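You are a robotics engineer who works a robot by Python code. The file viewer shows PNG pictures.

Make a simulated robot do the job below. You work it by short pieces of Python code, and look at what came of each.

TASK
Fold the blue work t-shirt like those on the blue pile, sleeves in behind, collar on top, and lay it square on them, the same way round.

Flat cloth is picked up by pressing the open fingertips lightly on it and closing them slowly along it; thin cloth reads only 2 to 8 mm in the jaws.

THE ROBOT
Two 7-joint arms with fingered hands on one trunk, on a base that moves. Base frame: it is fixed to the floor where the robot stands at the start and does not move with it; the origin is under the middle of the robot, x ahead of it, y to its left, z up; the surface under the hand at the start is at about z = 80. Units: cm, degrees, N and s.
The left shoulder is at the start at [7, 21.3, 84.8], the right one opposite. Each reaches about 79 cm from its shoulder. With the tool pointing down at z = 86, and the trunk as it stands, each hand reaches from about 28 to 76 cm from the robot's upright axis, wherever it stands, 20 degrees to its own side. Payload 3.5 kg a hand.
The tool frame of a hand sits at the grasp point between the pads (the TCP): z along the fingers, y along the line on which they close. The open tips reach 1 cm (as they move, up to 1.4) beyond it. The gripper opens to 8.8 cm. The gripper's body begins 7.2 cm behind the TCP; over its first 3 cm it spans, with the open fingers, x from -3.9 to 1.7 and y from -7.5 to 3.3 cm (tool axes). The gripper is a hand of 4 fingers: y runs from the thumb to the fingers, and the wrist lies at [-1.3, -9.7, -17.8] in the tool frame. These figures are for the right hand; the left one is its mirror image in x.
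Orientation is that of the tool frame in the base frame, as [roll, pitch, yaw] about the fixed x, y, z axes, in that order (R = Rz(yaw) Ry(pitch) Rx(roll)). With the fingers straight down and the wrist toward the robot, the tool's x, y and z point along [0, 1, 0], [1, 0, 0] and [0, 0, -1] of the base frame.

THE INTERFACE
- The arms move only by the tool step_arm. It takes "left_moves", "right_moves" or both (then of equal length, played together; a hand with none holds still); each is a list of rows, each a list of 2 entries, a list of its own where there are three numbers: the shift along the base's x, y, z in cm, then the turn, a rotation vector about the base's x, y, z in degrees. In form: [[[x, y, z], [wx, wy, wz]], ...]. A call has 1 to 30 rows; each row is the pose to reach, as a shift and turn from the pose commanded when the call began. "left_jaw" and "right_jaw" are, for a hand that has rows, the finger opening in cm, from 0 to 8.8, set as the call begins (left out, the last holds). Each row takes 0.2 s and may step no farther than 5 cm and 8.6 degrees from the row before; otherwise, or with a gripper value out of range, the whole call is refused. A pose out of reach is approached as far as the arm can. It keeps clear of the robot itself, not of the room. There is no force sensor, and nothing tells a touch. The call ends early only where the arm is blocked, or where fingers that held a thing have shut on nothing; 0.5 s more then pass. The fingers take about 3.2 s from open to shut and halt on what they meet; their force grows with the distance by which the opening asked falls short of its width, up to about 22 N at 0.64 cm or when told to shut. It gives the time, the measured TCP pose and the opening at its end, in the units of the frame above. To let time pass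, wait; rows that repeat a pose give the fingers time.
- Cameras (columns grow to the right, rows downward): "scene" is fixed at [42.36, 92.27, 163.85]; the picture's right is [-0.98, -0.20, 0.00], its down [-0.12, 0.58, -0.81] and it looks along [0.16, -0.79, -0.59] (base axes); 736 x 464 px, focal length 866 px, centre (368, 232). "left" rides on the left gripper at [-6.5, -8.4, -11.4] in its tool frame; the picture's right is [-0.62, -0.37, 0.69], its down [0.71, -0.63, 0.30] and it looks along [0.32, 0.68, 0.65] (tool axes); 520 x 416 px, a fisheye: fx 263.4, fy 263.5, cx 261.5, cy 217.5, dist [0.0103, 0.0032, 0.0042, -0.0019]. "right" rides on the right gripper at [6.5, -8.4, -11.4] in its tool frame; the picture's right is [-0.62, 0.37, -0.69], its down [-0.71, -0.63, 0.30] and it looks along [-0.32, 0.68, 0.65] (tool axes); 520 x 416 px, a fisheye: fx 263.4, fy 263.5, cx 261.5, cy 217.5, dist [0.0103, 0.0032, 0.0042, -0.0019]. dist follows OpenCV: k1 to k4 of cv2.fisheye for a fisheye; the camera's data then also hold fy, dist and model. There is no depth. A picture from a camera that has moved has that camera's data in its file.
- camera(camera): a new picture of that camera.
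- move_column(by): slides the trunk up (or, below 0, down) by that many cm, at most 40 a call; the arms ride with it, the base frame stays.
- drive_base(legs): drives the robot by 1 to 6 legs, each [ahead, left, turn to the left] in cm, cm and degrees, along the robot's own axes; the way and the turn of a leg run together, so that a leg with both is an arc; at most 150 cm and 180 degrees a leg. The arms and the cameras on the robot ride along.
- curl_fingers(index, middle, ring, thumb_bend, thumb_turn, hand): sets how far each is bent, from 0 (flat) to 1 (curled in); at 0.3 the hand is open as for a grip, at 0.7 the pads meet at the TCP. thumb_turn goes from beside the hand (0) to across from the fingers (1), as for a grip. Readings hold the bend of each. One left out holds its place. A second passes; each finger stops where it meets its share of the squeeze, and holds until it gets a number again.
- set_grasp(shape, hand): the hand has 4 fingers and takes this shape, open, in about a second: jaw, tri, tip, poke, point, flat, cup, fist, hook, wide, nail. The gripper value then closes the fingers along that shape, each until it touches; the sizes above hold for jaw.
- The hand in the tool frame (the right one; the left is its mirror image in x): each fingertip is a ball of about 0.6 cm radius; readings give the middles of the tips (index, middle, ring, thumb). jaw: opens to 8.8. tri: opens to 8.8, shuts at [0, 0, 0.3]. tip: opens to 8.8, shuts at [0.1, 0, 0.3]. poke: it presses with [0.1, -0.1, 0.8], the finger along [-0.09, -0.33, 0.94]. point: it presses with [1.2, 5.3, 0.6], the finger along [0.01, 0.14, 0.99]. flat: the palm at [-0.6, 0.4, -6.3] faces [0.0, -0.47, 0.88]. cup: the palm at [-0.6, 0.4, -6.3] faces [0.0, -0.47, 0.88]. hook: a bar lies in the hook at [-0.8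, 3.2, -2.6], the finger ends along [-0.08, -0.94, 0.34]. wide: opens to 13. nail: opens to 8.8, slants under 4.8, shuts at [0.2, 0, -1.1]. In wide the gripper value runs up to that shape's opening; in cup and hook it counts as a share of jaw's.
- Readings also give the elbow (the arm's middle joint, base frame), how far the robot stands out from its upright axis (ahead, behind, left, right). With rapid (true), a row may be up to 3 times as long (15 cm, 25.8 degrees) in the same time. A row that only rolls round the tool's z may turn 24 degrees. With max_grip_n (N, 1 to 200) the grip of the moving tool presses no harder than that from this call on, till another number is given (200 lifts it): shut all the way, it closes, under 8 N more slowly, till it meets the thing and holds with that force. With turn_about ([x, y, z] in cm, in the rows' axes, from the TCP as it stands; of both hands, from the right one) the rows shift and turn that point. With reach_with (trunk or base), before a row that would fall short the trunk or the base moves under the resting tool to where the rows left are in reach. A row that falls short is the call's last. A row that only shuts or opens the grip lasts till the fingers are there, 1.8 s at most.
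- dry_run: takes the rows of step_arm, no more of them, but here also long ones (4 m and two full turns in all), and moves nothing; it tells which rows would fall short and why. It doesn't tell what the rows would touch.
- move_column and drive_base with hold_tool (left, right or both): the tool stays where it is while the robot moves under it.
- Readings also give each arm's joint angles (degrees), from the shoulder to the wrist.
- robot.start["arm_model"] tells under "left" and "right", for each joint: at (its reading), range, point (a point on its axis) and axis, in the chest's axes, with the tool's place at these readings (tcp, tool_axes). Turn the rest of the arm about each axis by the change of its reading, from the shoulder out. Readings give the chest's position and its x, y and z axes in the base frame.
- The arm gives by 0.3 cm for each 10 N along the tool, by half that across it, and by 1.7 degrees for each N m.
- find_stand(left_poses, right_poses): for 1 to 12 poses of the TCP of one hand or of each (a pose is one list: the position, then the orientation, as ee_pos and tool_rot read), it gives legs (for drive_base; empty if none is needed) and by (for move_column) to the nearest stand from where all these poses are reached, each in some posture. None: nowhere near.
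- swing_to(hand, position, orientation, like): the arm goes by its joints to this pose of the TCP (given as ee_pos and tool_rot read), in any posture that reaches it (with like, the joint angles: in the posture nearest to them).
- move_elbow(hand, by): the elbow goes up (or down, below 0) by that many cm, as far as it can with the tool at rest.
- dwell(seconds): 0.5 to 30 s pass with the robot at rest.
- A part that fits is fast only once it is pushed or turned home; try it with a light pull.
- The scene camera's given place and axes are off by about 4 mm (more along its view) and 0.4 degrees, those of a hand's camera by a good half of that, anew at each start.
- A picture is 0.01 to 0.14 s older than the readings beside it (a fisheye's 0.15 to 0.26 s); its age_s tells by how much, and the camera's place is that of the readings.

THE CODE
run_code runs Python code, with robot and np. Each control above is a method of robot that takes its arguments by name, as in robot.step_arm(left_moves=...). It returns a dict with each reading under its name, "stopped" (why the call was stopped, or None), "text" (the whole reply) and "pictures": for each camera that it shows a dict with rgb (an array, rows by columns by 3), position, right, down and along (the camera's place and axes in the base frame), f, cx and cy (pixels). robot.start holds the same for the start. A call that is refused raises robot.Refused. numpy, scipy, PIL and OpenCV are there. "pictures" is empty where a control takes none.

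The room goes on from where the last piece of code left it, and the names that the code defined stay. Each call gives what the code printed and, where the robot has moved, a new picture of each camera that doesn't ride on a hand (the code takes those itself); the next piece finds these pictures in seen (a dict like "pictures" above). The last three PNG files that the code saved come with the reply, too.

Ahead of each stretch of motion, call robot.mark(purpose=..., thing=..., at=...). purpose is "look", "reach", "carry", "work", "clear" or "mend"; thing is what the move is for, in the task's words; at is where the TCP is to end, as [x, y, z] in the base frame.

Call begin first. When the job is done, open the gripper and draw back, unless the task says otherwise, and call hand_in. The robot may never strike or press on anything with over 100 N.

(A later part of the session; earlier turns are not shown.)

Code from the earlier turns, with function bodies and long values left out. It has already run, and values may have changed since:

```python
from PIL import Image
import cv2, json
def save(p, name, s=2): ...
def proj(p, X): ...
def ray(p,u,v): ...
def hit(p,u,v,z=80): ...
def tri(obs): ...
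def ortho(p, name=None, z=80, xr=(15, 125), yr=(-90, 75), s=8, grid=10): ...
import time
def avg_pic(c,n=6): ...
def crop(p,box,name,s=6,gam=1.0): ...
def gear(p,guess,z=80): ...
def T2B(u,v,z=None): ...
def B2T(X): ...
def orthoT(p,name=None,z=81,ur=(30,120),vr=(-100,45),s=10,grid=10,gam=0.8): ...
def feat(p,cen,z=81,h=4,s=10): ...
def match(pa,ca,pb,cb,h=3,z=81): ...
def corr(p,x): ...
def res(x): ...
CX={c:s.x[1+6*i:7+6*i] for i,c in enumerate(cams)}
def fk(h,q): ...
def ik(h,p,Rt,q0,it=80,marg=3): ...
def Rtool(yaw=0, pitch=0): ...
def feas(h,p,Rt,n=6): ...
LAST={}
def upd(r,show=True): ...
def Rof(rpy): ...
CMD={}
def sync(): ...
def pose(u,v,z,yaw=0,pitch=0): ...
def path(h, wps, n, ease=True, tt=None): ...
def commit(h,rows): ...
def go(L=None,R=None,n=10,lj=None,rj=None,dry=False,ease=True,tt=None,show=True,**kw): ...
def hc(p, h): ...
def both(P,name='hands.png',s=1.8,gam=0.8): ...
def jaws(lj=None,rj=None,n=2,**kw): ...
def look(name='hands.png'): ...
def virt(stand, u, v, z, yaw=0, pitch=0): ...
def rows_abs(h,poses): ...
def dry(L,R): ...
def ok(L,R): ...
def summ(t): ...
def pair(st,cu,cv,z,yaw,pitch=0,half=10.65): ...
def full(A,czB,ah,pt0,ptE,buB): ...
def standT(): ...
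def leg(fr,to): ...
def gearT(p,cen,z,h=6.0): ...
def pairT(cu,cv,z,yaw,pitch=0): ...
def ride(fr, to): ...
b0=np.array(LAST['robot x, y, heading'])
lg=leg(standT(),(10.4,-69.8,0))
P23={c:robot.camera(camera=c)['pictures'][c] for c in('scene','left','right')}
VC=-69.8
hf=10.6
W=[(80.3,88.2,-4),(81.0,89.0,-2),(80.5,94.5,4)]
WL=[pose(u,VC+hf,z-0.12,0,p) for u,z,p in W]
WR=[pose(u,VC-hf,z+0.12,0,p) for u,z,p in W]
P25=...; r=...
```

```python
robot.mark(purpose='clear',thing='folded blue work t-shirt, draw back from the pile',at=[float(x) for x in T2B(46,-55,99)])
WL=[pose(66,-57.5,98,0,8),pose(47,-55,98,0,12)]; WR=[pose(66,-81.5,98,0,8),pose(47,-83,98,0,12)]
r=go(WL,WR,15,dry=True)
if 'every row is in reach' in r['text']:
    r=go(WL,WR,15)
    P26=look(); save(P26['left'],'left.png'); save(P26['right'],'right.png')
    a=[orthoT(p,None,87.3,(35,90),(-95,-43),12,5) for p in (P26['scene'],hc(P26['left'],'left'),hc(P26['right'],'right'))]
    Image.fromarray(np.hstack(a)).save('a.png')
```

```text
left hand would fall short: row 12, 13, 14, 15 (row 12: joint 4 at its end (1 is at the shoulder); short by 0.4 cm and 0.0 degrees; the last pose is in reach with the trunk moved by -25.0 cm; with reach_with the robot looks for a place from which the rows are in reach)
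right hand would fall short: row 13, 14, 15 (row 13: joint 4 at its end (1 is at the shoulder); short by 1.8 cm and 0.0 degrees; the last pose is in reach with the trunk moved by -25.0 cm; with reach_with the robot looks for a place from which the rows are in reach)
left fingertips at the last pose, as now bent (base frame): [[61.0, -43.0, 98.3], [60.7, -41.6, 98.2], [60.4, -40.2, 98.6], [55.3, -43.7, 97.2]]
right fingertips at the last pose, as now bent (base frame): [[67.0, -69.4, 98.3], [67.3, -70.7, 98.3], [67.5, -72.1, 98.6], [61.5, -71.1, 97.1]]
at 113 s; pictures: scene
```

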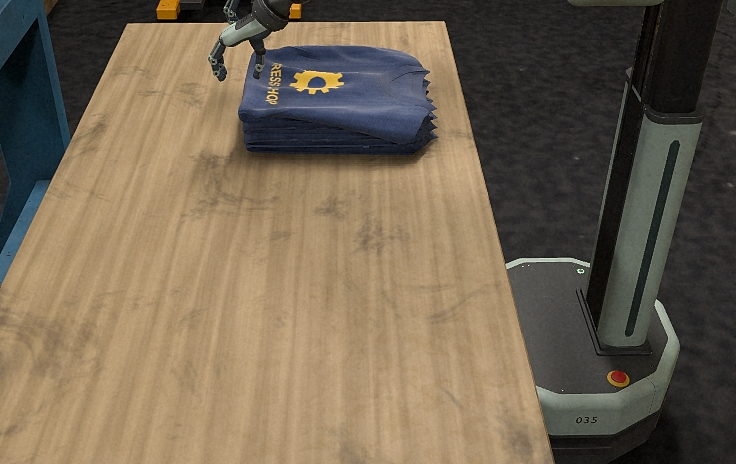

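```python
for (uu,zz,pp,hf) in [(49,97,4,15),(50,97,2,15),(51,96,0,15)]:
    WL=[pose(66,-57,97,0,4),pose(uu,-69+hf,zz,0,pp)]; WR=[pose(66,-82,97,0,4),pose(uu,-69-hf,zz,0,pp)]
    r=go(WL,WR,15,dry=True)
    if 'every row is in reach' in r['text']:
        robot.mark(purpose='clear',thing='folded blue work t-shirt, draw back from the pile',at=[float(x) for x in WL[-1][0]])
        r=go(WL,WR,15)
        P26=look(); save(P26['left'],'left.png'); save(P26['right'],'right.png')
        a=[orthoT(p,None,87.3,(35,90),(-95,-43),12,5) for p in (P26['scene'],hc(P26['left'],'left'),hc(P26['right'],'right'))]
        Image.fromarray(np.hstack(a)).save('a.png'); break
```

```text
left hand would fall short: row 14, 15 (row 14: joint 4 at its end (1 is at the shoulder); short by 0.8 cm and 0.0 degrees; the last pose is in reach with the trunk moved by 5.0 cm; with reach_with the robot looks for a place from which the rows are in reach)
right hand would fall short: row 15 (row 15: joint 4 at its end (1 is at the shoulder); short by 1.4 cm and 0.0 degrees; the last pose is in reach with the trunk moved by 5.0 cm; with reach_with the robot looks for a place from which the rows are in reach)
left fingertips at the last pose, as now bent (base frame): [[62.7, -41.6, 96.9], [62.4, -40.2, 96.8], [62.2, -38.8, 97.2], [57.0, -42.3, 96.6]]
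right fingertips at the last pose, as now bent (base frame): [[69.2, -69.9, 96.9], [69.5, -71.3, 96.9], [69.8, -72.6, 97.2], [63.5, -71.7, 96.5]]
left hand would fall short: row 15 (row 15: joint 4 at its end (1 is at the shoulder); short by 0.6 cm and 0.0 degrees; the last pose is in reach with the trunk moved by 5.0 cm; with reach_with the robot looks for a place from which the rows are in reach)
left fingertips at the last pose, as now bent (base frame): [[63.7, -41.3, 96.8], [63.4, -40.0, 96.7], [63.2, -38.6, 97.1], [57.9, -42.1, 96.7]]
right fingertips at the last pose, as now bent (base frame): [[70.1, -69.7, 96.8], [70.5, -71.0, 96.8], [70.8, -72.4, 97.1], [64.5, -71.5, 96.6]]
every row is in reach
left fingertips at the last pose, as now bent (base frame): [[64.7, -41.1, 95.7], [64.4, -39.7, 95.6], [64.1, -38.4, 96.0], [58.9, -41.9, 95.8]]
right fingertips at the last pose, as now bent (base frame): [[71.1, -69.5, 95.7], [71.4, -70.8, 95.7], [71.7, -72.2, 96.0], [65.5, -71.3, 95.7]]
t 116.6 stopped None base [25.88, -66.06, 12.5] chest z 121.11
  left T [ 51.1 -53.9  96. ] rot [-180.0, 0.2, 102.8] w 4.47 q [137.7, 13.0, 25.6, 141.7, 34.4, 34.9, 13.9]
  right T [ 51.03 -84.01  96.  ] rot [180.0, -0.1, 102.8] w 4.59 q [130.5, 17.7, 39.1, 140.3, 50.2, 33.6, 18.4]
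  err left [0.1 0.1 0. ] tips [[-0.48, 2.83, 0.33], [0.87, 2.79, 0.36], [2.37, 3.0, -0.03], [0.05, -3.02, 0.16]] bend [0.5, 0.49, 0.5, 0.5, 1.0]
  err right [ 0.03 -0.01  0.  ] tips [[0.44, 2.96, 0.32], [-0.93, 2.89, 0.4], [-2.27, 2.97, -0.08], [-0.05, -2.98, 0.3]] bend [0.5, 0.5, 0.49, 0.49, 1.0]
at 117 s; pictures: scene, left.png, right.png, a.png
```

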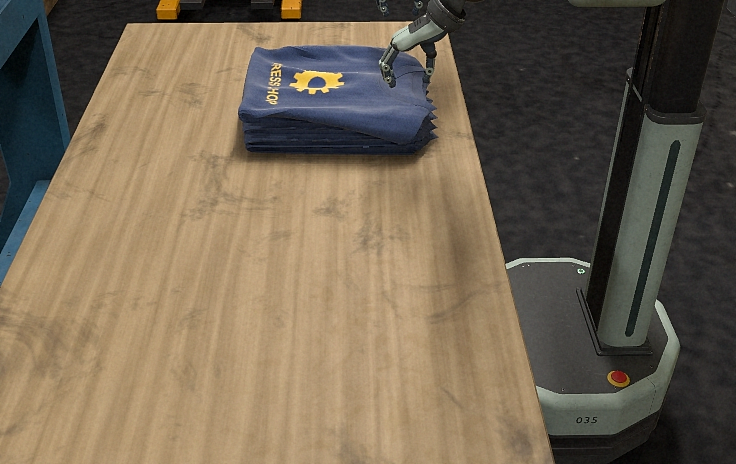

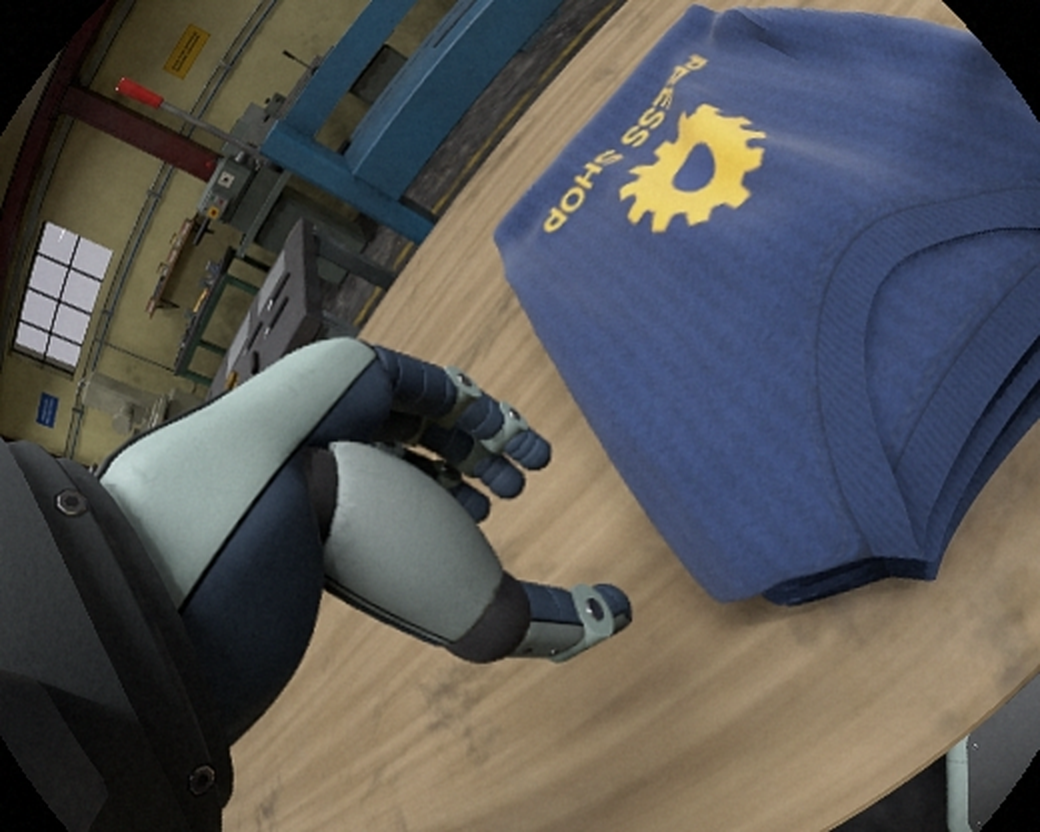

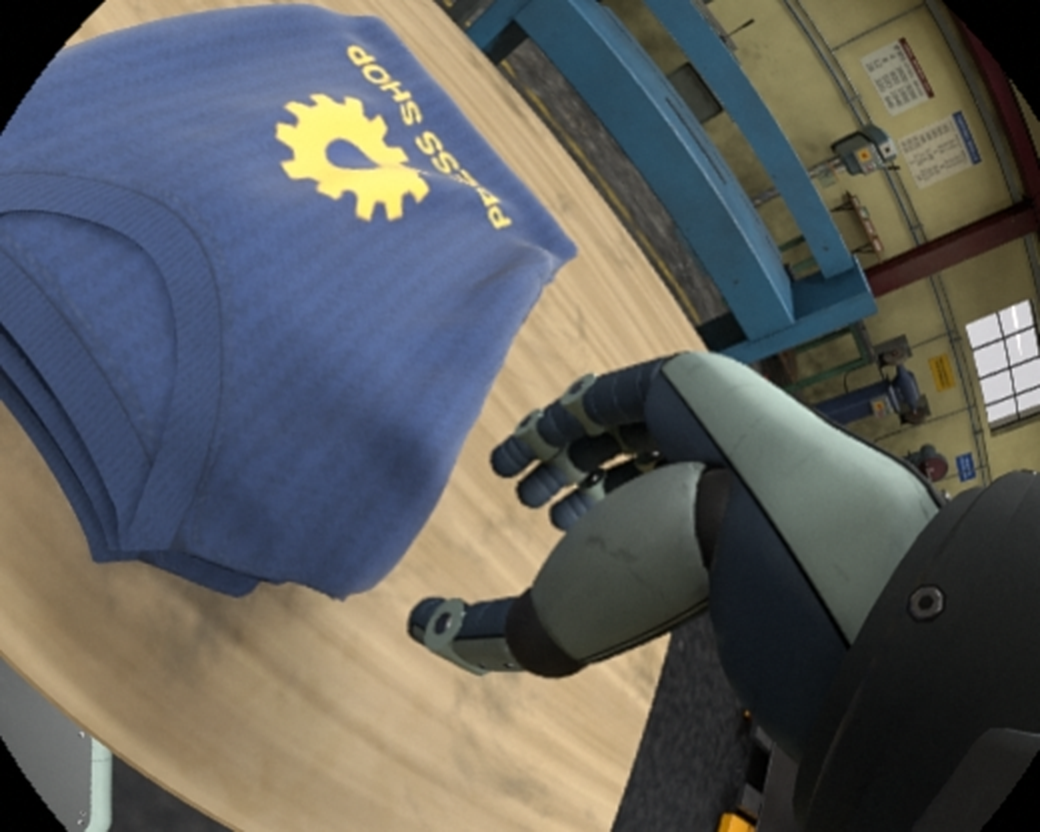

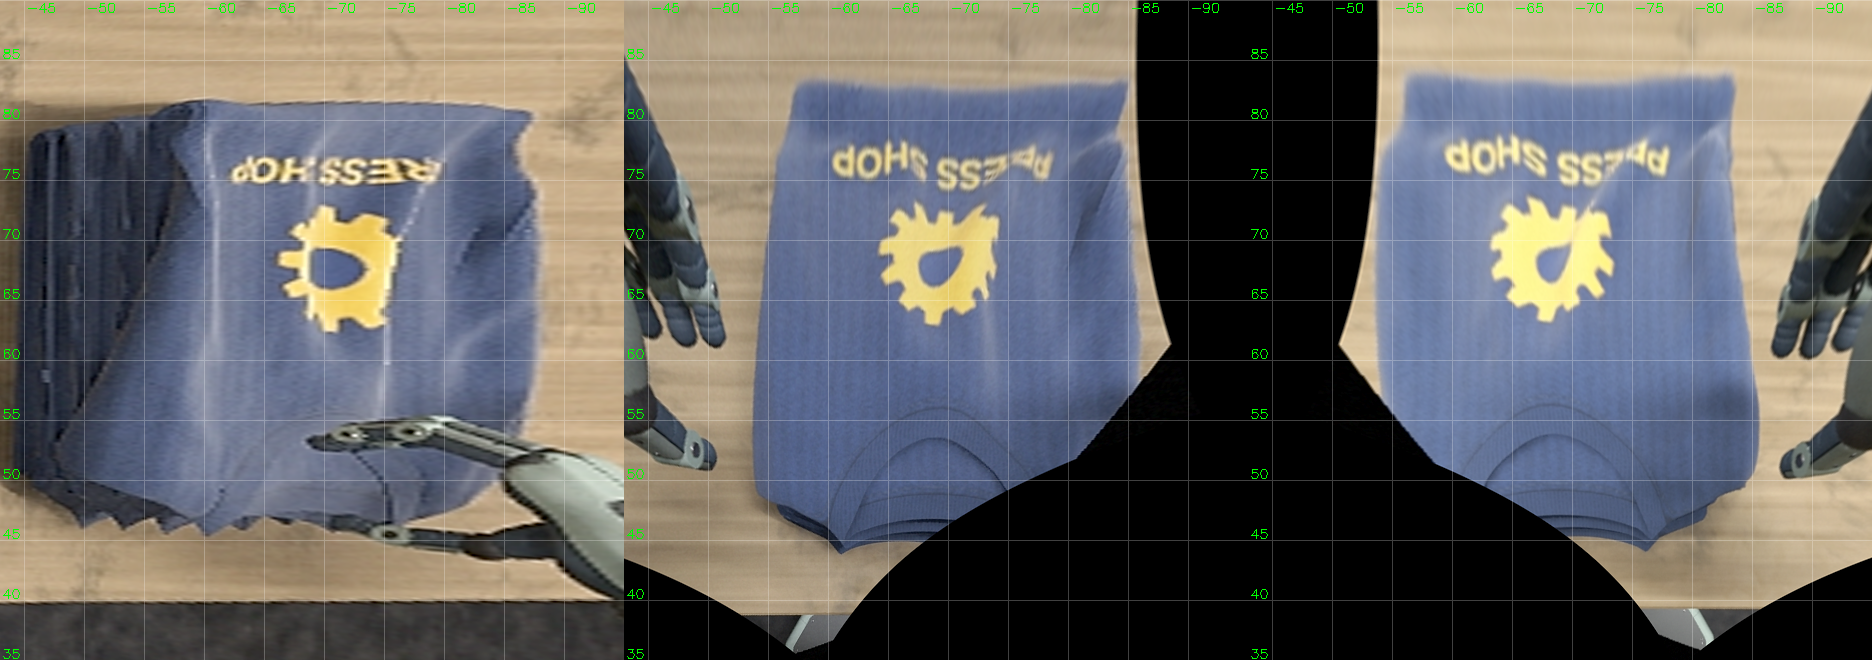

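```python
L26,R26,S26=hc(P26['left'],'left'),hc(P26['right'],'right'),P26['scene']
for n,o in [('left shoulder',[(S26,407,143),(L26,361,301)]),('left neck pt',[(P25['scene'],431.5,100.5),(L26,463,281)]),('right neck pt',[(P25['scene'],430,71.5),(R26,60,275)]),
            ('far left corner',[(S26,239,112),(L26,247.5,118),(R26,189,9)]),('far right corner',[(S26,255,48),(L26,348,2.5),(R26,288.5,126)])]:
    X,e=tri(o); print(n,B2T(X).round(1),np.round(e,2))
for z in (84,85,86): print('right shoulder at z',z,B2T(hit(R26,172,299,z)).round(1),B2T(hit(R26,205,268,z)).round(1))
crop(P26['left'],(330,150,520,330),'a.png',6,0.55)
crop(P26['right'],(0,150,230,330),'b.png',6,0.55)
import shutil,os; print(shutil.which('gcc'), shutil.which('cc'), os.cpu_count())
```

```text
left shoulder [ 50.5 -53.3  83.8] [0.62 0.62]
left neck pt [ 45.3 -61.3  88.1] [0.91 0.91]
right neck pt [ 45.1 -76.6  86.6] [0.03 0.03]
far left corner [ 81.2 -57.6  88.2] [0.05 0.33 0.28]
far right corner [ 80.2 -83.2  88.7] [0.17 0.27 0.16]
right shoulder at z 84 [ 50.7 -85.5  84. ] [ 55.7 -86.6  84. ]
right shoulder at z 85 [ 50.3 -85.2  85. ] [ 55.1 -86.2  85. ]
right shoulder at z 86 [ 50.  -84.8  86. ] [ 54.6 -85.8  86. ]
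None None 2
at 117 s; pictures: a.png, b.png
```

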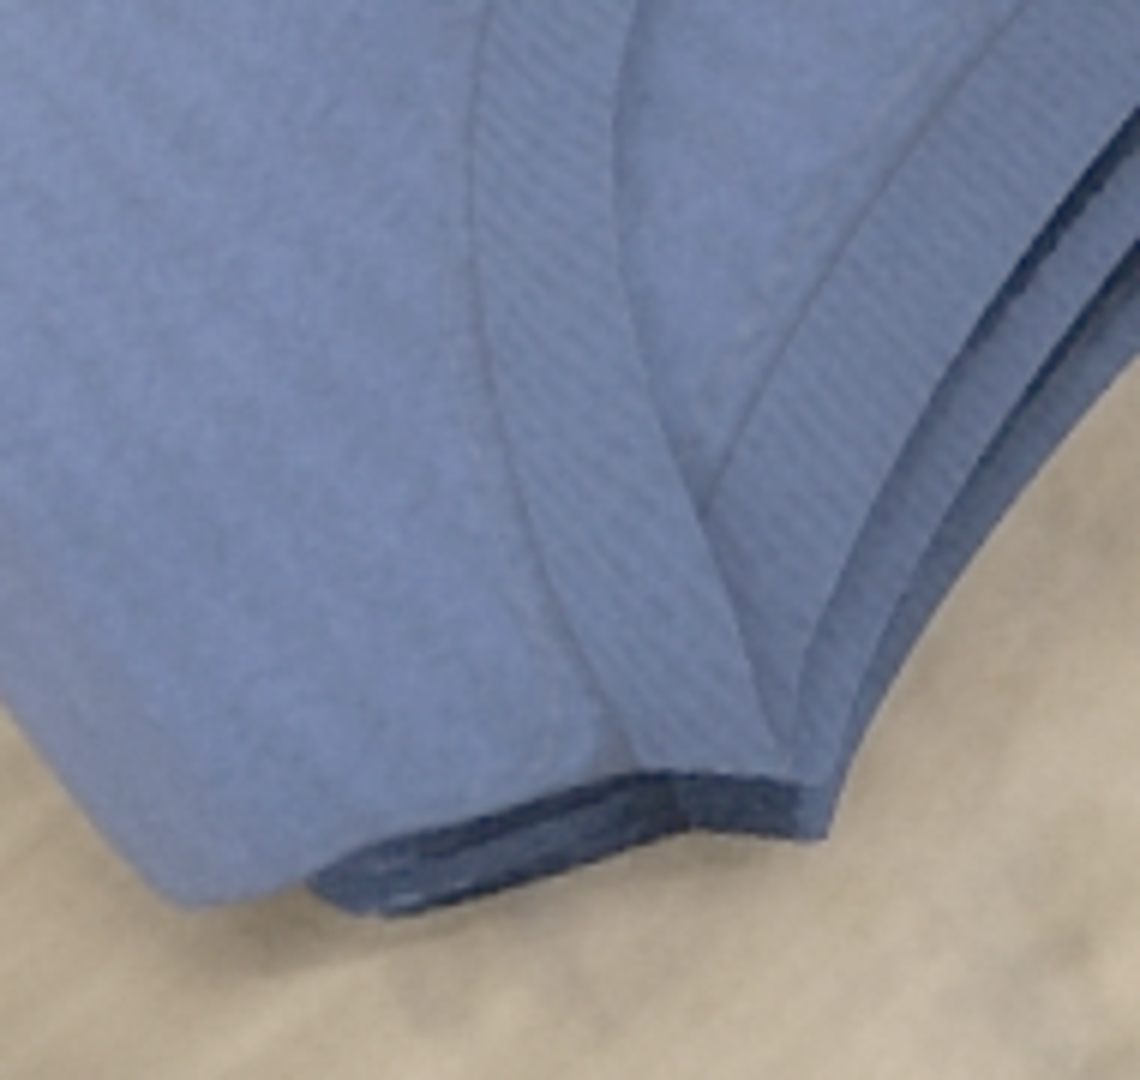

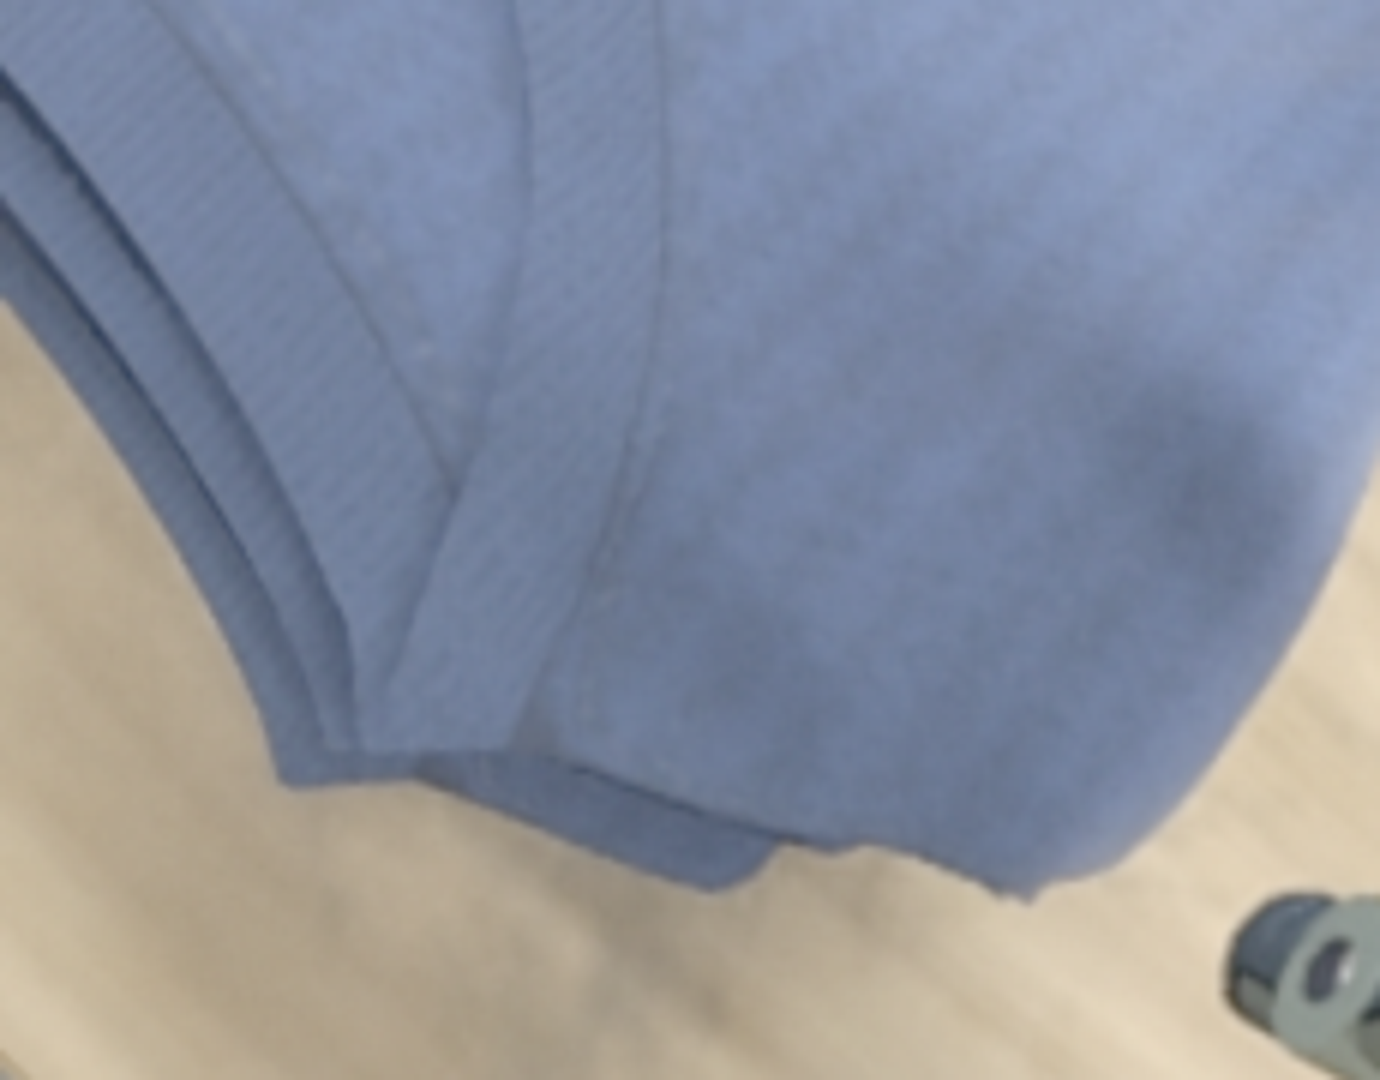

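```python
src=r'''
import numpy as np, copy
from scipy.spatial import Delaunay, cKDTree
import scipy.sparse as sp, cv2
H=1.6
half=[(0,2.3),(4,1.9),(7.6,0),(9.3,1.6),(21.2,6.1),(38,17.5),(29.9,30.8),(25,28.7),(25,70.3),(0,70.3)]
poly=np.array(half+[(-a,l) for a,l in half[-2:0:-1]],np.float32)
B_=[]
for p,q in zip(poly,np.roll(poly,-1,0)):
    n=max(1,int(round(np.linalg.norm(q-p)/H))); B_+=[p+(q-p)*i/n for i in range(n)]
I_=[(i*H*0.866,j*H+(i%2)*H/2) for i in range(-30,31) for j in range(46)]
I_=[p for p in I_ if cv2.pointPolygonTest(poly,(float(p[0]),float(p[1])),True)>0.55*H]
M=np.array(B_+I_,float); T=Delaunay(M).simplices
ar=lambda T:0.5*((M[T[:,1]]-M[T[:,0]])[:,0]*(M[T[:,2]]-M[T[:,0]])[:,1]-(M[T[:,1]]-M[T[:,0]])[:,1]*(M[T[:,2]]-M[T[:,0]])[:,0])
T=T[[cv2.pointPolygonTest(poly,tuple(map(float,M[t].mean(0))),True)>0.1 for t in T]]; T=T[np.abs(ar(T))>0.2]
N=len(M); MC=M[T].mean(1); ed={}
for t in T:
    for k in range(3): ed.setdefault(tuple(sorted((t[k],t[(k+1)%3]))),[]).append(t[(k+2)%3])
E=np.array(list(ed)); L0=np.linalg.norm(M[E[:,0]]-M[E[:,1]],axis=1)
D=sp.csr_matrix((np.tile([1.,-1.],len(E)),(np.repeat(np.arange(len(E)),2),E.ravel())),shape=(len(E),N)); DT=D.T.tocsr()
def cot(a,b): return a@b/abs(a[0]*b[1]-a[1]*b[0])
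r_,c_,v_=[],[],[]; n=0
for (i,j),o in ed.items():
    if len(o)<2: continue
    k,l=o; e0=M[j]-M[i]; e1=M[k]-M[i]; e2=M[l]-M[i]; e3=M[k]-M[j]; e4=M[l]-M[j]
    c1,c2,c3,c4=cot(e0,e1),cot(e0,e2),cot(-e0,e3),cot(-e0,e4)
    A=0.5*(abs(e0[0]*e1[1]-e0[1]*e1[0])+abs(e0[0]*e2[1]-e0[1]*e2[0]))
    r_+=[n]*4; c_+=[i,j,k,l]; v_+=list(np.array([c3+c4,c1+c2,-c1-c3,-c2-c4])*np.sqrt(1/A)); n+=1
K=sp.csr_matrix((v_,(r_,c_)),shape=(n,N)); Q=(K.T@K).tocsr()/(0.866*H*H)
def cr(a,b): return np.stack([a[:,1]*b[:,2]-a[:,2]*b[:,1],a[:,2]*b[:,0]-a[:,0]*b[:,2],a[:,0]*b[:,1]-a[:,1]*b[:,0]],1)
dot=lambda a,b:np.einsum('ij,ij->i',a,b)
class Sim:
    def __init__(s,lg=2.0,mu=0.6,mus=0.6):
        s.lg,s.mu,s.mus=lg,mu,mus; a,l=M[:,0],M[:,1]; x=np.zeros((N,3)); x[:,0]=l; x[:,1]=a; x[:,2]=2.4
        for sg,r in((1,0.75),(-1,1.15)):
            a0=13.9-np.pi*r/2; d=sg*a-a0; m=d>0; th=np.minimum(d[m]/r,np.pi)
            x[m,1]=sg*(a0+r*np.sin(th)-np.maximum(d[m]-np.pi*r,0)); x[m,2]=2.4-r+r*np.cos(th)
        s.x=x; s.v=np.zeros((N,3)); s.box=None; s.keys=np.zeros(0,int); s.st=np.zeros((0,3)); s.sg=np.zeros(0); s.gs=np.zeros((N,3)); s.th=0.4
    def detect(s):
        x=s.x; P=cKDTree(x).sparse_distance_matrix(cKDTree(x[T].mean(1)),1.45,output_type='ndarray'); i,t=P['i'],P['j']
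        m=np.linalg.norm(M[i]-MC[t],axis=1)>2.3; i,t=i[m],t[m]
        a=x[T[t,0]]; e1=x[T[t,1]]-a; e2=x[T[t,2]]-a; n=cr(e1,e2); nn=dot(n,n); p=x[i]-a
        b2=dot(cr(e1,p),n)/nn; b1=dot(cr(p,e2),n)/nn; n/=np.sqrt(nn)[:,None]; d=dot(p,n); b=np.stack([1-b1-b2,b1,b2],1)
        m=(b.min(1)>-0.15)&(np.abs(d)<s.th+0.2); i,t,b,n,d=i[m],t[m],b[m],n[m],d[m]
        b=np.clip(b,0,1); b/=b.sum(1)[:,None]
        keys=i*len(T)+t; sg=np.sign(d); st=np.zeros((len(i),3))
        _,ia,ib=np.intersect1d(keys,s.keys,return_indices=True); sg[ia]=s.sg[ib]; st[ia]=s.st[ib]
        s.keys,s.sg,s.st=keys,sg,st; s.n=n*sg[:,None]
        s.C=sp.csr_matrix((np.c_[np.ones(len(i)),-b].ravel(),np.c_[i,T[t]].ravel(),np.arange(0,4*len(i)+1,4)),shape=(len(i),N)); s.CT=s.C.T.tocsr()
    def run(s,dur,pin=None,fn=None,drag=3.0):
        dt=3.5e-4; ns=int(dur/dt); x,v=s.x,s.v; kb=981*s.lg**3
        for k in range(ns):
            if k%12==0: s.detect()
            xv=np.hstack([x,v]); e=D@xv; ln=np.sqrt(dot(e[:,:3],e[:,:3])); u=e[:,:3]/ln[:,None]
            f=-(DT@(u*(1.0e6*(ln-L0)+60*dot(u,e[:,3:]))[:,None]))-kb*(Q@(x+0.002*v))-drag*v; f[:,2]-=981
            if len(s.keys):
                c=s.C@xv; n=s.n; pen=s.th-dot(c[:,:3],n); vn=dot(c[:,3:],n); fn_=np.where(pen>0,np.maximum(1.2e5*pen-40*vn,0),0)
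                s.st+=dt*(c[:,3:]-vn[:,None]*n); mg=np.sqrt(dot(s.st,s.st))*1e5+1e-9; s.st*=np.minimum(1,s.mu*fn_/mg)[:,None]
                f+=s.CT@(fn_[:,None]*n-1e5*s.st)
            pen=-x[:,2]; n=np.zeros((N,3)); n[:,2]=1
            if s.box is not None:
                q=np.clip(x,s.box[0],s.box[1]); dd=x-q; dl=np.sqrt(dot(dd,dd))+1e-9; m=0.8-dl>pen; pen=np.where(m,0.8-dl,pen); n[m]=dd[m]/dl[m,None]
            vn=dot(v,n); fn_=np.where(pen>0,np.maximum(2e5*pen-150*vn,0),0); s.gs+=dt*(v-vn[:,None]*n)
            mg=np.sqrt(dot(s.gs,s.gs))*1e5+1e-9; s.gs*=np.minimum(1,s.mus*fn_/mg)[:,None]; f+=fn_[:,None]*n-1e5*s.gs
            if pin is not None: f[pin]+=8e5*(fn((k+1)/ns)-x[pin])-400*v[pin]
            v+=dt*f; x+=dt*v
    def move(s,dur,pin,way):
        p0=s.x[pin].copy(); way=[np.zeros_like(p0)]+[np.zeros_like(p0)+np.array(w,float) for w in way]; n=len(way)-1
        def fn(t):
            t=(0.5*t+0.5*(3*t*t-2*t**3))*n; i=min(int(t),n-1); return p0+way[i]+(way[i+1]-way[i])*(t-i)
        s.run(dur,pin,fn)
def near(a,l): return int(np.argmin(np.hypot(M[:,0]-a,M[:,1]-l)))
def draw(x,views=((1,0,2),(1,2,0),(0,2,1)),sz=400,sc=7):
    out=[]; col=np.where((np.abs(MC[:,0])<13.9)[:,None],np.where((MC[:,1]<37)[:,None],[[70,100,220]],[[70,190,190]]),np.where((MC[:,1]<37)[:,None],np.where((np.abs(MC[:,0])>25)[:,None],[[240,80,80]],[[240,170,70]]),[[120,200,90]]))
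    n=cr(x[T[:,1]]-x[T[:,0]],x[T[:,2]]-x[T[:,0]]); n/=np.linalg.norm(n,axis=1)[:,None]; c=(x.max(0)+x.min(0))/2
    for a,b,d in views:
        im=np.full((sz,sz,3),255,np.uint8); sg=-1 if d==0 else 1
        for t in np.argsort(sg*x[T][:,:,d].mean(1)):
            p=np.stack([sz/2+sc*(x[T[t],a]-c[a]),sz/2-sc*(x[T[t],b]-c[b])],1).astype(np.int32)
            cv2.fillConvexPoly(im,p,tuple(float(q) for q in col[t]*(0.35+0.65*abs(n[t,d]))))
        out.append(im)
    return np.hstack(out)
'''
open('mycloth.py','w').write(src)
import importlib,sys; sys.path.insert(0,'.'); import mycloth as mc; importlib.reload(mc); import copy
print(mc.N,len(mc.T))
t=time.time(); S0=mc.Sim(); S0.run(0.5); print(time.time()-t, S0.x.min(0).round(1),S0.x.max(0).round(1),len(S0.keys))
S1=copy.deepcopy(S0)
pin=[mc.near(sg*a,37) for sg in(1,-1) for a in(11,16.8)]
S1.move(2.5,pin,[(0,0,38)]); S1.move(0.8,pin,[(0,0,0)]); print(time.time()-t,S1.x.min(0).round(1),S1.x.max(0).round(1))
Image.fromarray(np.vstack([mc.draw(S0.x,sc=5),mc.draw(S1.x)])).save('a.png')
```

```text
1722 3276
2.309081554412842 [  0.  -13.9  -0.1] [70.3 13.8  0.9] 8475
14.793819427490234 [ 32.  -17.6   0.7] [42.6 18.1 37.4]
at 117 s; pictures: a.png
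```

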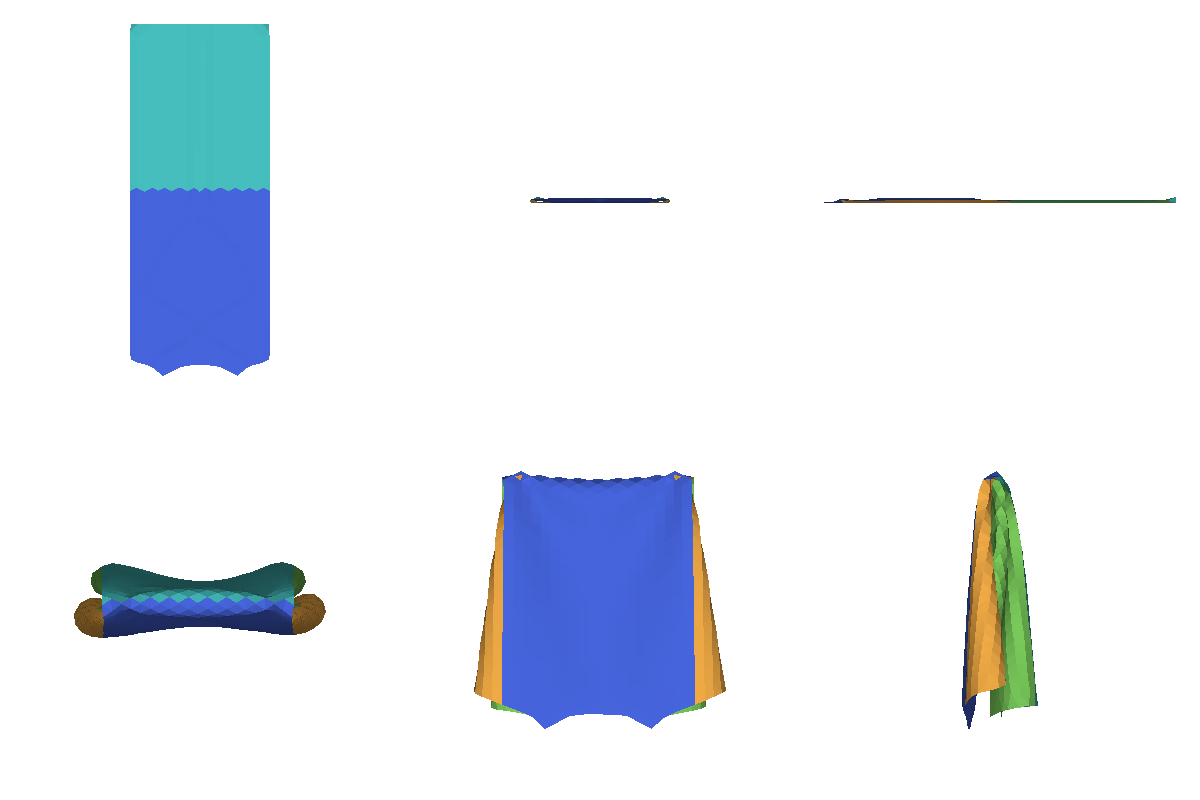

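```python
def widths(S):
    x=S.x; return [round(float(np.ptp(x[(x[:,0]>a)&(x[:,0]<a+6),1])),1) if ((x[:,0]>a)&(x[:,0]<a+6)).any() else None for a in (0,6,12,18,24,30)], 'len',x[:,0].min().round(1),x[:,0].max().round(1),'y',x[:,1].min().round(1),x[:,1].max().round(1),'z',x[:,2].min().round(1),x[:,2].max().round(1)
def first(S0,aps,lp=(37,)):
    S=copy.deepcopy(S0); pin=sorted({mc.near(sg*a,l) for sg in(1,-1) for ap in aps for a in(ap,27.8-ap) for l in lp})
    S.move(2.5,pin,[(0,0,38)]); S.move(0.8,pin,[(0,0,0)]); hang=S.x.copy()
    S.x[:,0]+=-6-S.x[pin,0].mean(); S.box=(np.array([0.8,-12.9,-5]),np.array([34.5,12.9,4.4]))
    S.move(0.8,pin,[(10,0,-1)]); S.move(2.5,pin,[(8,0,-5),(16,0,-13),(24,0,-22),(32,0,-29.5)]); S.run(0.6)
    return S,hang
t=time.time(); ims=[]; FS={}
for aps in [(9.6,),(8.3,)]:
    S,hang=first(S0,aps); FS[aps]=S; print(aps,np.ptp(hang[:,1]).round(1),widths(S),time.time()-t)
    ims.append(np.hstack([mc.draw(hang,((1,2,0),)),mc.draw(S.x)]))
Image.fromarray(np.vstack(ims)).save('a.png')
```

```text
(9.6,) 35.4 ([35.5, 35.6, 34.7, 33.5, 31.9, 28.3], 'len', np.float64(-0.9), np.float64(35.5), 'y', np.float64(-17.8), np.float64(17.8), 'z', np.float64(-0.0), np.float64(8.7)) 28.5641930103302
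(8.3,) 33.0 ([34.2, 34.3, 33.3, 32.4, 30.1, 27.7], 'len', np.float64(-0.6), np.float64(35.4), 'y', np.float64(-17.1), np.float64(17.3), 'z', np.float64(0.5), np.float64(9.1)) 56.831963539123535
at 117 s; pictures: a.png
```

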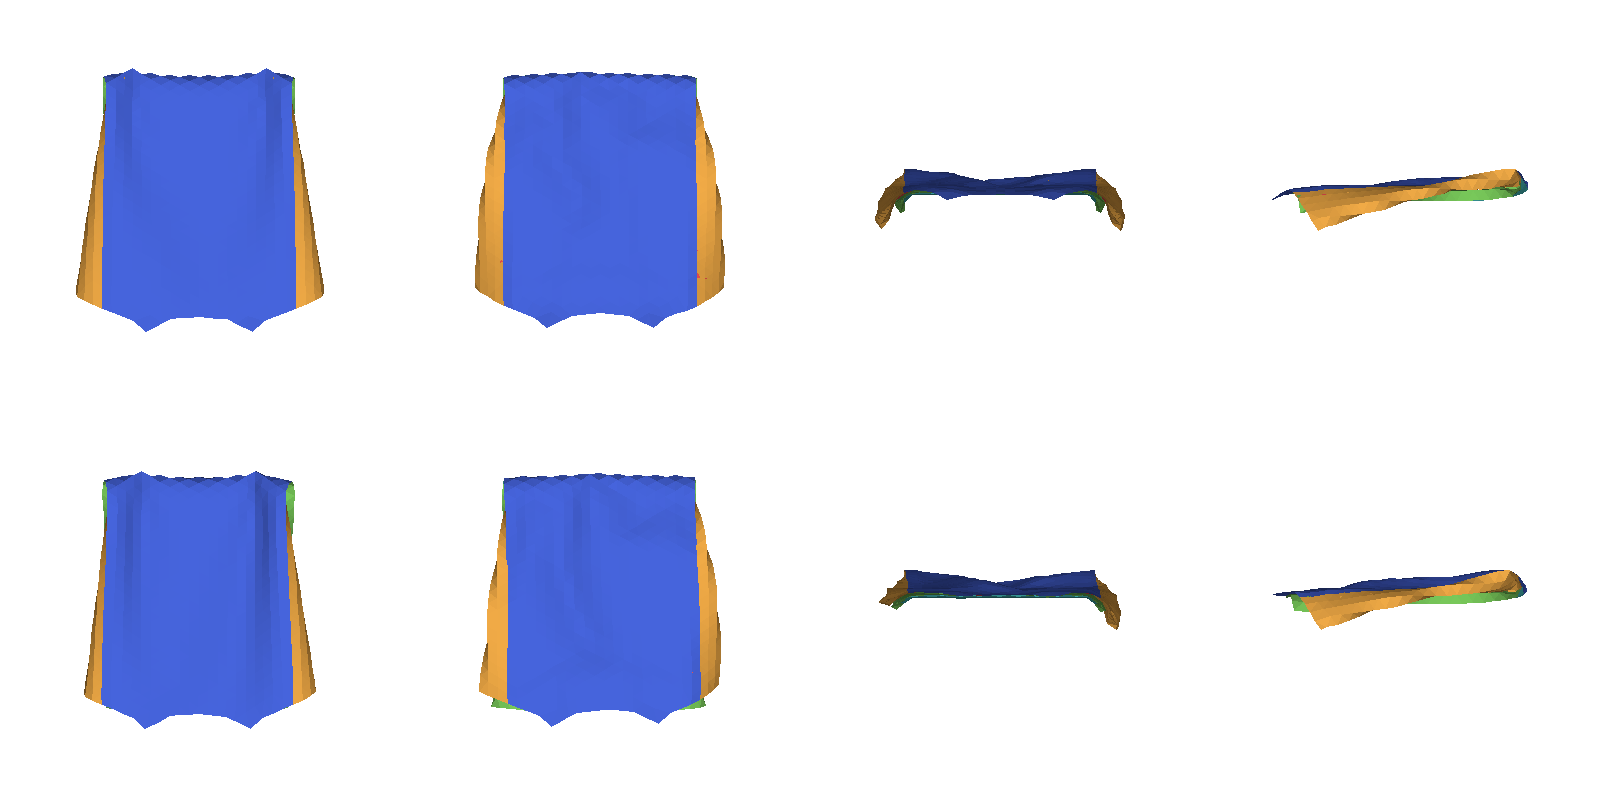

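```python
M_=mc.M; aa=np.abs(M_[:,0]); ll=M_[:,1]
LAY={'body':(ll<37)&(aa<16),'sleeve':(ll<37)&(aa>=19),'hem':(ll>=37)&(aa<14.5),'hemflap':(ll>=37)&(aa>=15.5)}
def pick(S,x,y,layers,rad=1.6):
    d=np.hypot(S.x[:,0]-x,S.x[:,1]-y); out=[]
    for n in layers:
        i=np.where(LAY[n])[0]; i=i[np.argmin(d[i])]
        if d[i]<rad: out.append(int(i))
    return out
F=FS[(8.3,)]
for y in (12,10,8,0,-8,-10,-12):
    print(y,{n:round(float(F.x[m&(np.abs(F.x[:,1]-y)<1),0].min()),1) if (m&(np.abs(F.x[:,1]-y)<1)).any() else None for n,m in LAY.items()})
def Rop(F,px,py,layers,hgt=33,extra=None):
    S=copy.deepcopy(F); pin=pick(S,px,py,layers)+pick(S,px,-py,layers); print([tuple(M_[i].round(1)) for i in pin])
    S.move(2.2,pin,[(5,0,9),(13,0,19),(21,0,27),(28,0,hgt)]); S.move(0.8,pin,[(0,0,0)])
    if extra: extra(S,pin)
    hang=S.x.copy()
    S.move(2.4,pin,[(0,0,27-hgt+2),(-7,0,21-hgt),(-15,0,13-hgt),(-22,0,6-hgt),(-28,0,0.5-hgt)]); S.run(0.6)
    return S,hang
t=time.time(); ims=[]
for px,py,lay in [(4.5,10.5,['body','hem','hemflap']),(6.5,10.5,['body','hem','hemflap','sleeve'])]:
    S,hang=Rop(F,px,py,lay); print(widths(S),time.time()-t)
    ims.append(np.hstack([mc.draw(hang,((1,2,0),(0,2,1))),mc.draw(S.x,((1,0,2),(0,2,1)))]))
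Image.fromarray(np.vstack(ims)).save('a.png')
```

```text
12 {'body': 1.9, 'sleeve': 7.1, 'hem': 2.2, 'hemflap': 1.8}
10 {'body': 1.3, 'sleeve': 7.5, 'hem': 2.2, 'hemflap': 1.6}
8 {'body': -0.2, 'sleeve': 7.8, 'hem': 2.2, 'hemflap': 1.4}
0 {'body': 1.7, 'sleeve': 10.0, 'hem': 2.2, 'hemflap': None}
-8 {'body': 1.0, 'sleeve': 6.9, 'hem': 2.2, 'hemflap': 1.4}
-10 {'body': 1.5, 'sleeve': 6.4, 'hem': 2.2, 'hemflap': 1.6}
-12 {'body': 2.1, 'sleeve': 5.9, 'hem': 2.2, 'hemflap': 1.7}
[(np.float64(9.7), np.float64(4.0)), (np.float64(9.7), np.float64(68.0)), (np.float64(20.8), np.float64(68.0)), (np.float64(-11.1), np.float64(4.8)), (np.float64(-9.7), np.float64(68.0)), (np.float64(-20.8), np.float64(68.0))]
([30.9, 31.8, 33.0, 33.6, 31.1, 27.7], 'len', np.float64(0.9), np.float64(35.0), 'y', np.float64(-15.7), np.float64(17.9), 'z', np.float64(4.2), np.float64(11.1)) 23.398411750793457
[(np.float64(9.7), np.float64(7.2)), (np.float64(11.1), np.float64(65.6)), (np.float64(20.8), np.float64(64.8)), (np.float64(27.7), np.float64(10.5)), (np.float64(-11.1), np.float64(6.4)), (np.float64(-11.1), np.float64(65.6)), (np.float64(-20.8), np.float64(64.8)), (np.float64(-25.1), np.float64(8.7))]
([34.5, 34.6, 33.5, 32.9, 30.3, 28.3], 'len', np.float64(0.9), np.float64(35.9), 'y', np.float64(-17.1), np.float64(17.6), 'z', np.float64(1.9), np.float64(8.8)) 48.274078369140625
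at 117 s; pictures: a.png
```

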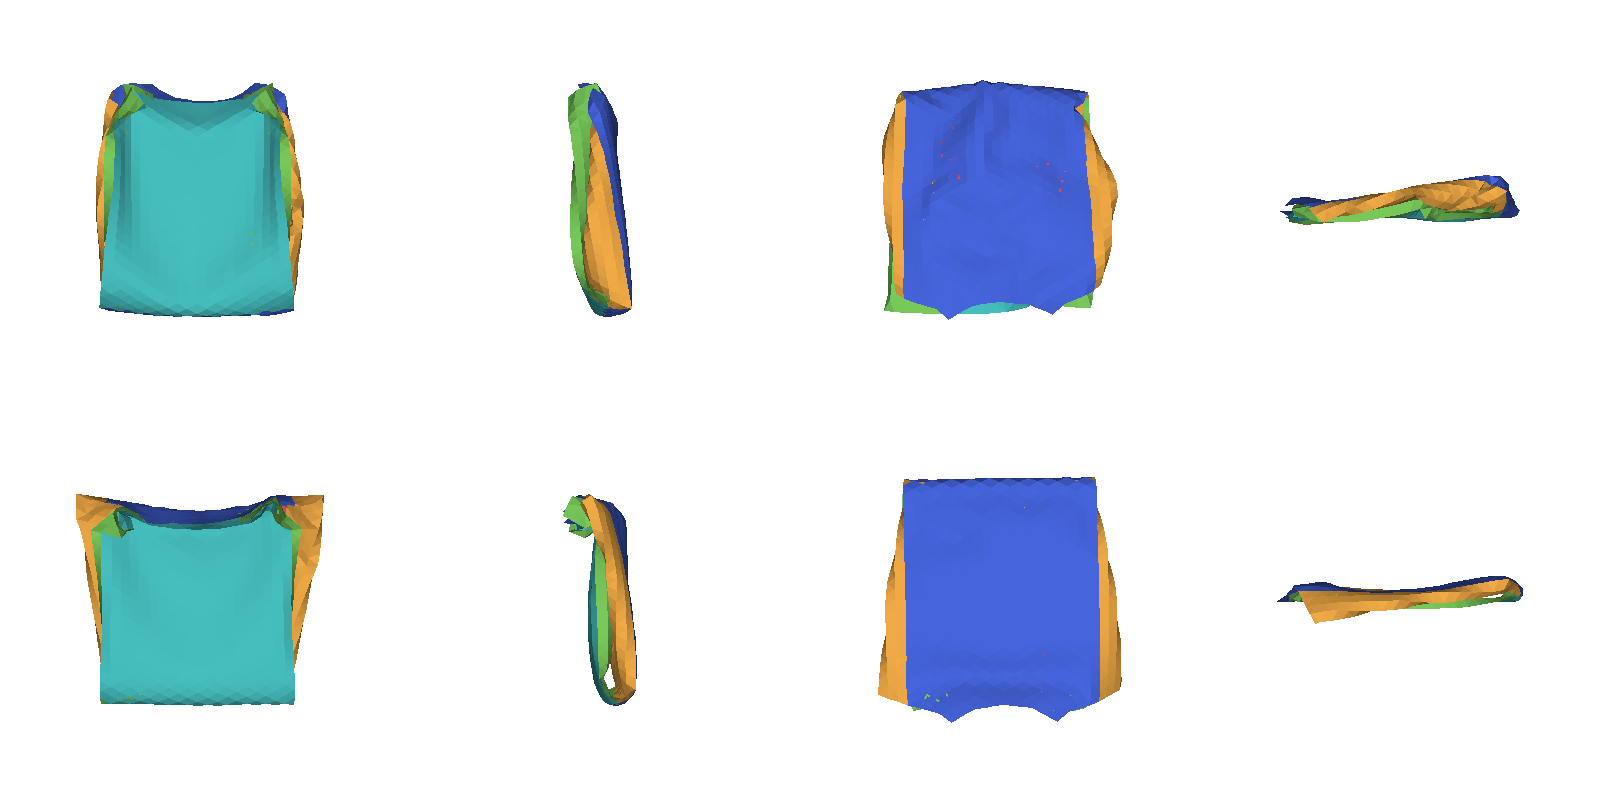

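```python
def W2(S):
    x=S.x; w=[float(np.ptp(x[(x[:,0]>a)&(x[:,0]<a+6),1])) for a in (0,6,12,18,24,30)]
    return 'w '+' '.join('%.1f'%q for q in w)+' | x %.1f %.1f y %.1f %.1f z %.1f %.1f'%(x[:,0].min(),x[:,0].max(),x[:,1].min(),x[:,1].max(),x[:,2].min(),x[:,2].max())
def sheet(L,name='a.png',cols=3):
    ims=[]
    for n,x in L:
        im=np.vstack([mc.draw(x,((1,0,2),),260,6),mc.draw(x,((1,2,0),),260,6)[80:180],mc.draw(x,((0,2,1),),260,6)[80:180]]).copy(); cv2.putText(im,n,(3,12),0,0.42,(0,0,0),1); ims.append(im)
    cols=6; ims+=[np.full_like(ims[0],255)]*(-len(ims)%cols)
    Image.fromarray(np.vstack([np.hstack(ims[i:i+cols]) for i in range(0,len(ims),cols)])).save(name)
def partial(F,px,py,layers,h):
    S=copy.deepcopy(F); pin=pick(S,px,py,layers)+pick(S,px,-py,layers); dx=0.55*h
    S.move(0.08*h+0.3,pin,[(dx*0.35,0,h/2),(dx,0,h)]); S.move(0.5,pin,[(0,0,0)])
    S.move(0.08*h+0.3,pin,[(-dx*0.65,0,-h/2),(-dx,0,-h+0.5)]); S.run(0.5); return S
t=time.time(); L=[]
for py,lay,h in [(10.5,['body','hem','hemflap'],10),(10.5,['body','hem','hemflap'],15),(10.5,['body','hem','hemflap'],20),(10.5,['body'],12),(10.5,['body'],18),(7.6,['body'],12)]:
    S=partial(F,3.5 if len(lay)>1 else 2,py,lay,h); n=f'{py} {len(lay)} h{h}'; print(n,W2(S),round(time.time()-t)); L.append((n,S.x))
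sheet(L)
```

```text
10.5 3 h10 w 34.4 34.4 33.4 32.4 30.2 27.7 | x -0.3 35.5 y -17.2 17.5 z 0.7 9.0 14
10.5 3 h15 w 34.6 34.7 33.4 32.4 30.3 27.7 | x -0.3 35.6 y -17.2 17.7 z 0.8 9.0 32
10.5 3 h20 w 34.4 34.4 33.2 32.5 29.8 27.8 | x -0.9 34.9 y -17.2 17.5 z 0.5 9.0 52
10.5 1 h12 w 34.5 34.4 33.4 32.4 30.2 27.8 | x -0.5 35.4 y -17.2 17.5 z 0.7 9.0 69
10.5 1 h18 w 34.6 34.4 33.3 32.4 30.1 27.7 | x -0.5 35.4 y -17.2 17.5 z 0.8 9.0 87
7.6 1 h12 w 34.4 34.4 33.3 32.4 30.2 27.7 | x -0.5 35.4 y -17.2 17.4 z 0.7 9.0 103
at 117 s; pictures: a.png
```

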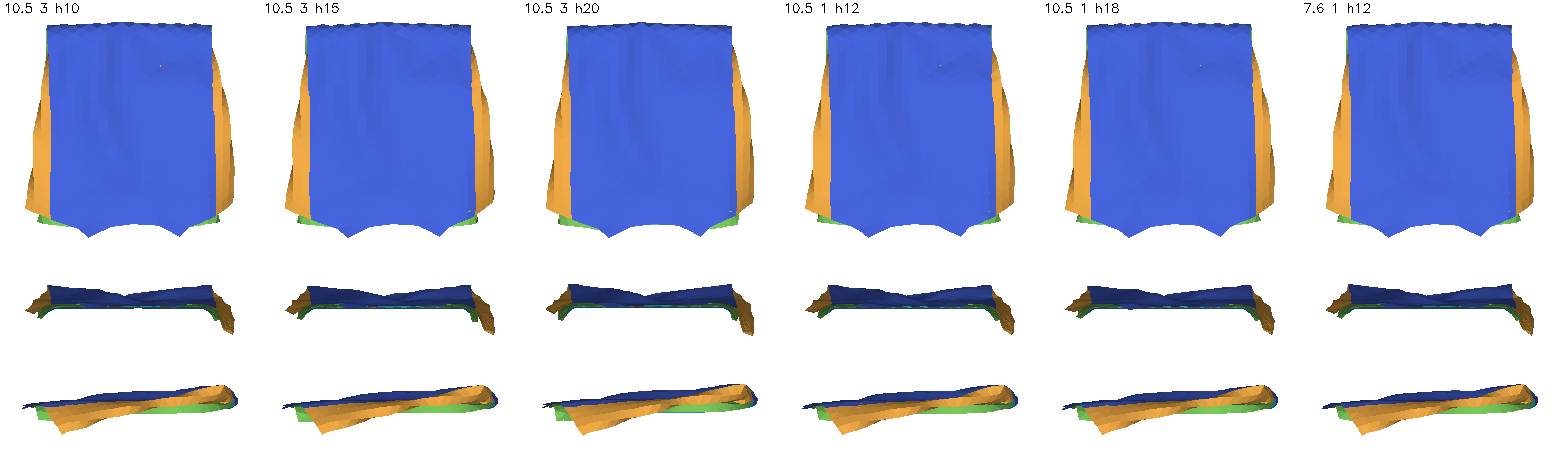

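```python
def loop_pins(S,sg,x=6.5,n=3):
    m=np.where((ll<37)&(np.abs(S.x[:,0]-x)<1.3)&(sg*M_[:,0]>10))[0]
    # the fold's apex: the vertex farthest from the pile's top edge
    d=np.hypot(sg*S.x[m,1]-10,S.x[m,2]-7); i=m[np.argmax(d)]; a0=abs(M_[i,0])
    return [mc.near(sg*(a0-1.6),M_[i,1]),mc.near(sg*(a0+1.6),M_[i,1]+0.4)],a0
def mv2(S,dur,pl,pr,way):
    pin=pl+pr; sg=np.r_[np.ones(len(pl)),-np.ones(len(pr))]
    S.move(dur,pin,[np.stack([0*sg+w[0],sg*w[1],0*sg+w[2]],1) for w in way])
def to2(S,dur,pl,pr,way):
    # absolute (x,|y|,z) targets for the middle of each pin group
    pin=pl+pr; cl,cr_=S.x[pl].mean(0),S.x[pr].mean(0)
    S.move(dur,pin,[np.vstack([np.tile(np.array(w)-cl,(len(pl),1)),np.tile(np.array(w)*[1,-1,1]-cr_,(len(pr),1))]) for w in way])
t=time.time(); L=[]
pl,a0=loop_pins(F,1); pr,a1=loop_pins(F,-1); print(a0,a1,F.x[pl].round(1),F.x[pr].round(1))
def rec(n,S): print(n,W2(S),round(time.time()-t)); L.append((n,S.x.copy()))
S=copy.deepcopy(F); to2(S,1.5,pl,pr,[(6,17.5,6.5),(6,14,6.8),(6,10,6.8)]); rec('push held',S); S.run(0.7); rec('push',S)
S=copy.deepcopy(F); to2(S,2.5,pl,pr,[(7,17.5,9),(12,17,18),(12,9,18),(6,9,7)]); rec('liftin held',S); S.run(0.7); rec('liftin',S)
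# fold the whole corner under
S=copy.deepcopy(F); lay=['body','hem','hemflap','sleeve']; pl,pr=pick(S,7.5,11.5,lay),pick(S,7.5,-11.5,lay)
to2(S,2.5,pl,pr,[(10,11.5,15),(10,5,15),(8,5,10),(7.5,11.5,7)]); S.run(0.7); rec('under',S)
sheet(L)
```

```text
19.712501525878906 18.012800000000002 [[ 5.4 17.   1.8]
 [ 6.2 15.4  1.5]] [[  5.7 -15.8   5.5]
 [  7.2 -15.5   4.3]]
push held w 30.9 30.1 30.5 30.0 29.2 27.7 | x -0.6 35.4 y -15.4 15.6 z 3.5 11.1 7
push w 34.5 34.5 33.6 32.5 29.8 27.6 | x -0.6 35.4 y -17.3 17.4 z 0.9 9.5 10
liftin held w 30.8 30.2 30.1 29.8 28.6 27.7 | x 1.1 35.4 y -15.4 15.4 z 3.5 10.6 21
liftin w 35.3 35.0 34.3 32.7 30.0 27.9 | x 0.2 35.4 y -17.5 17.8 z 3.1 9.2 25
under w 34.4 34.4 33.2 32.3 29.8 27.8 | x -0.8 34.9 y -17.1 17.5 z 0.8 9.0 38
at 117 s; pictures: a.png
```

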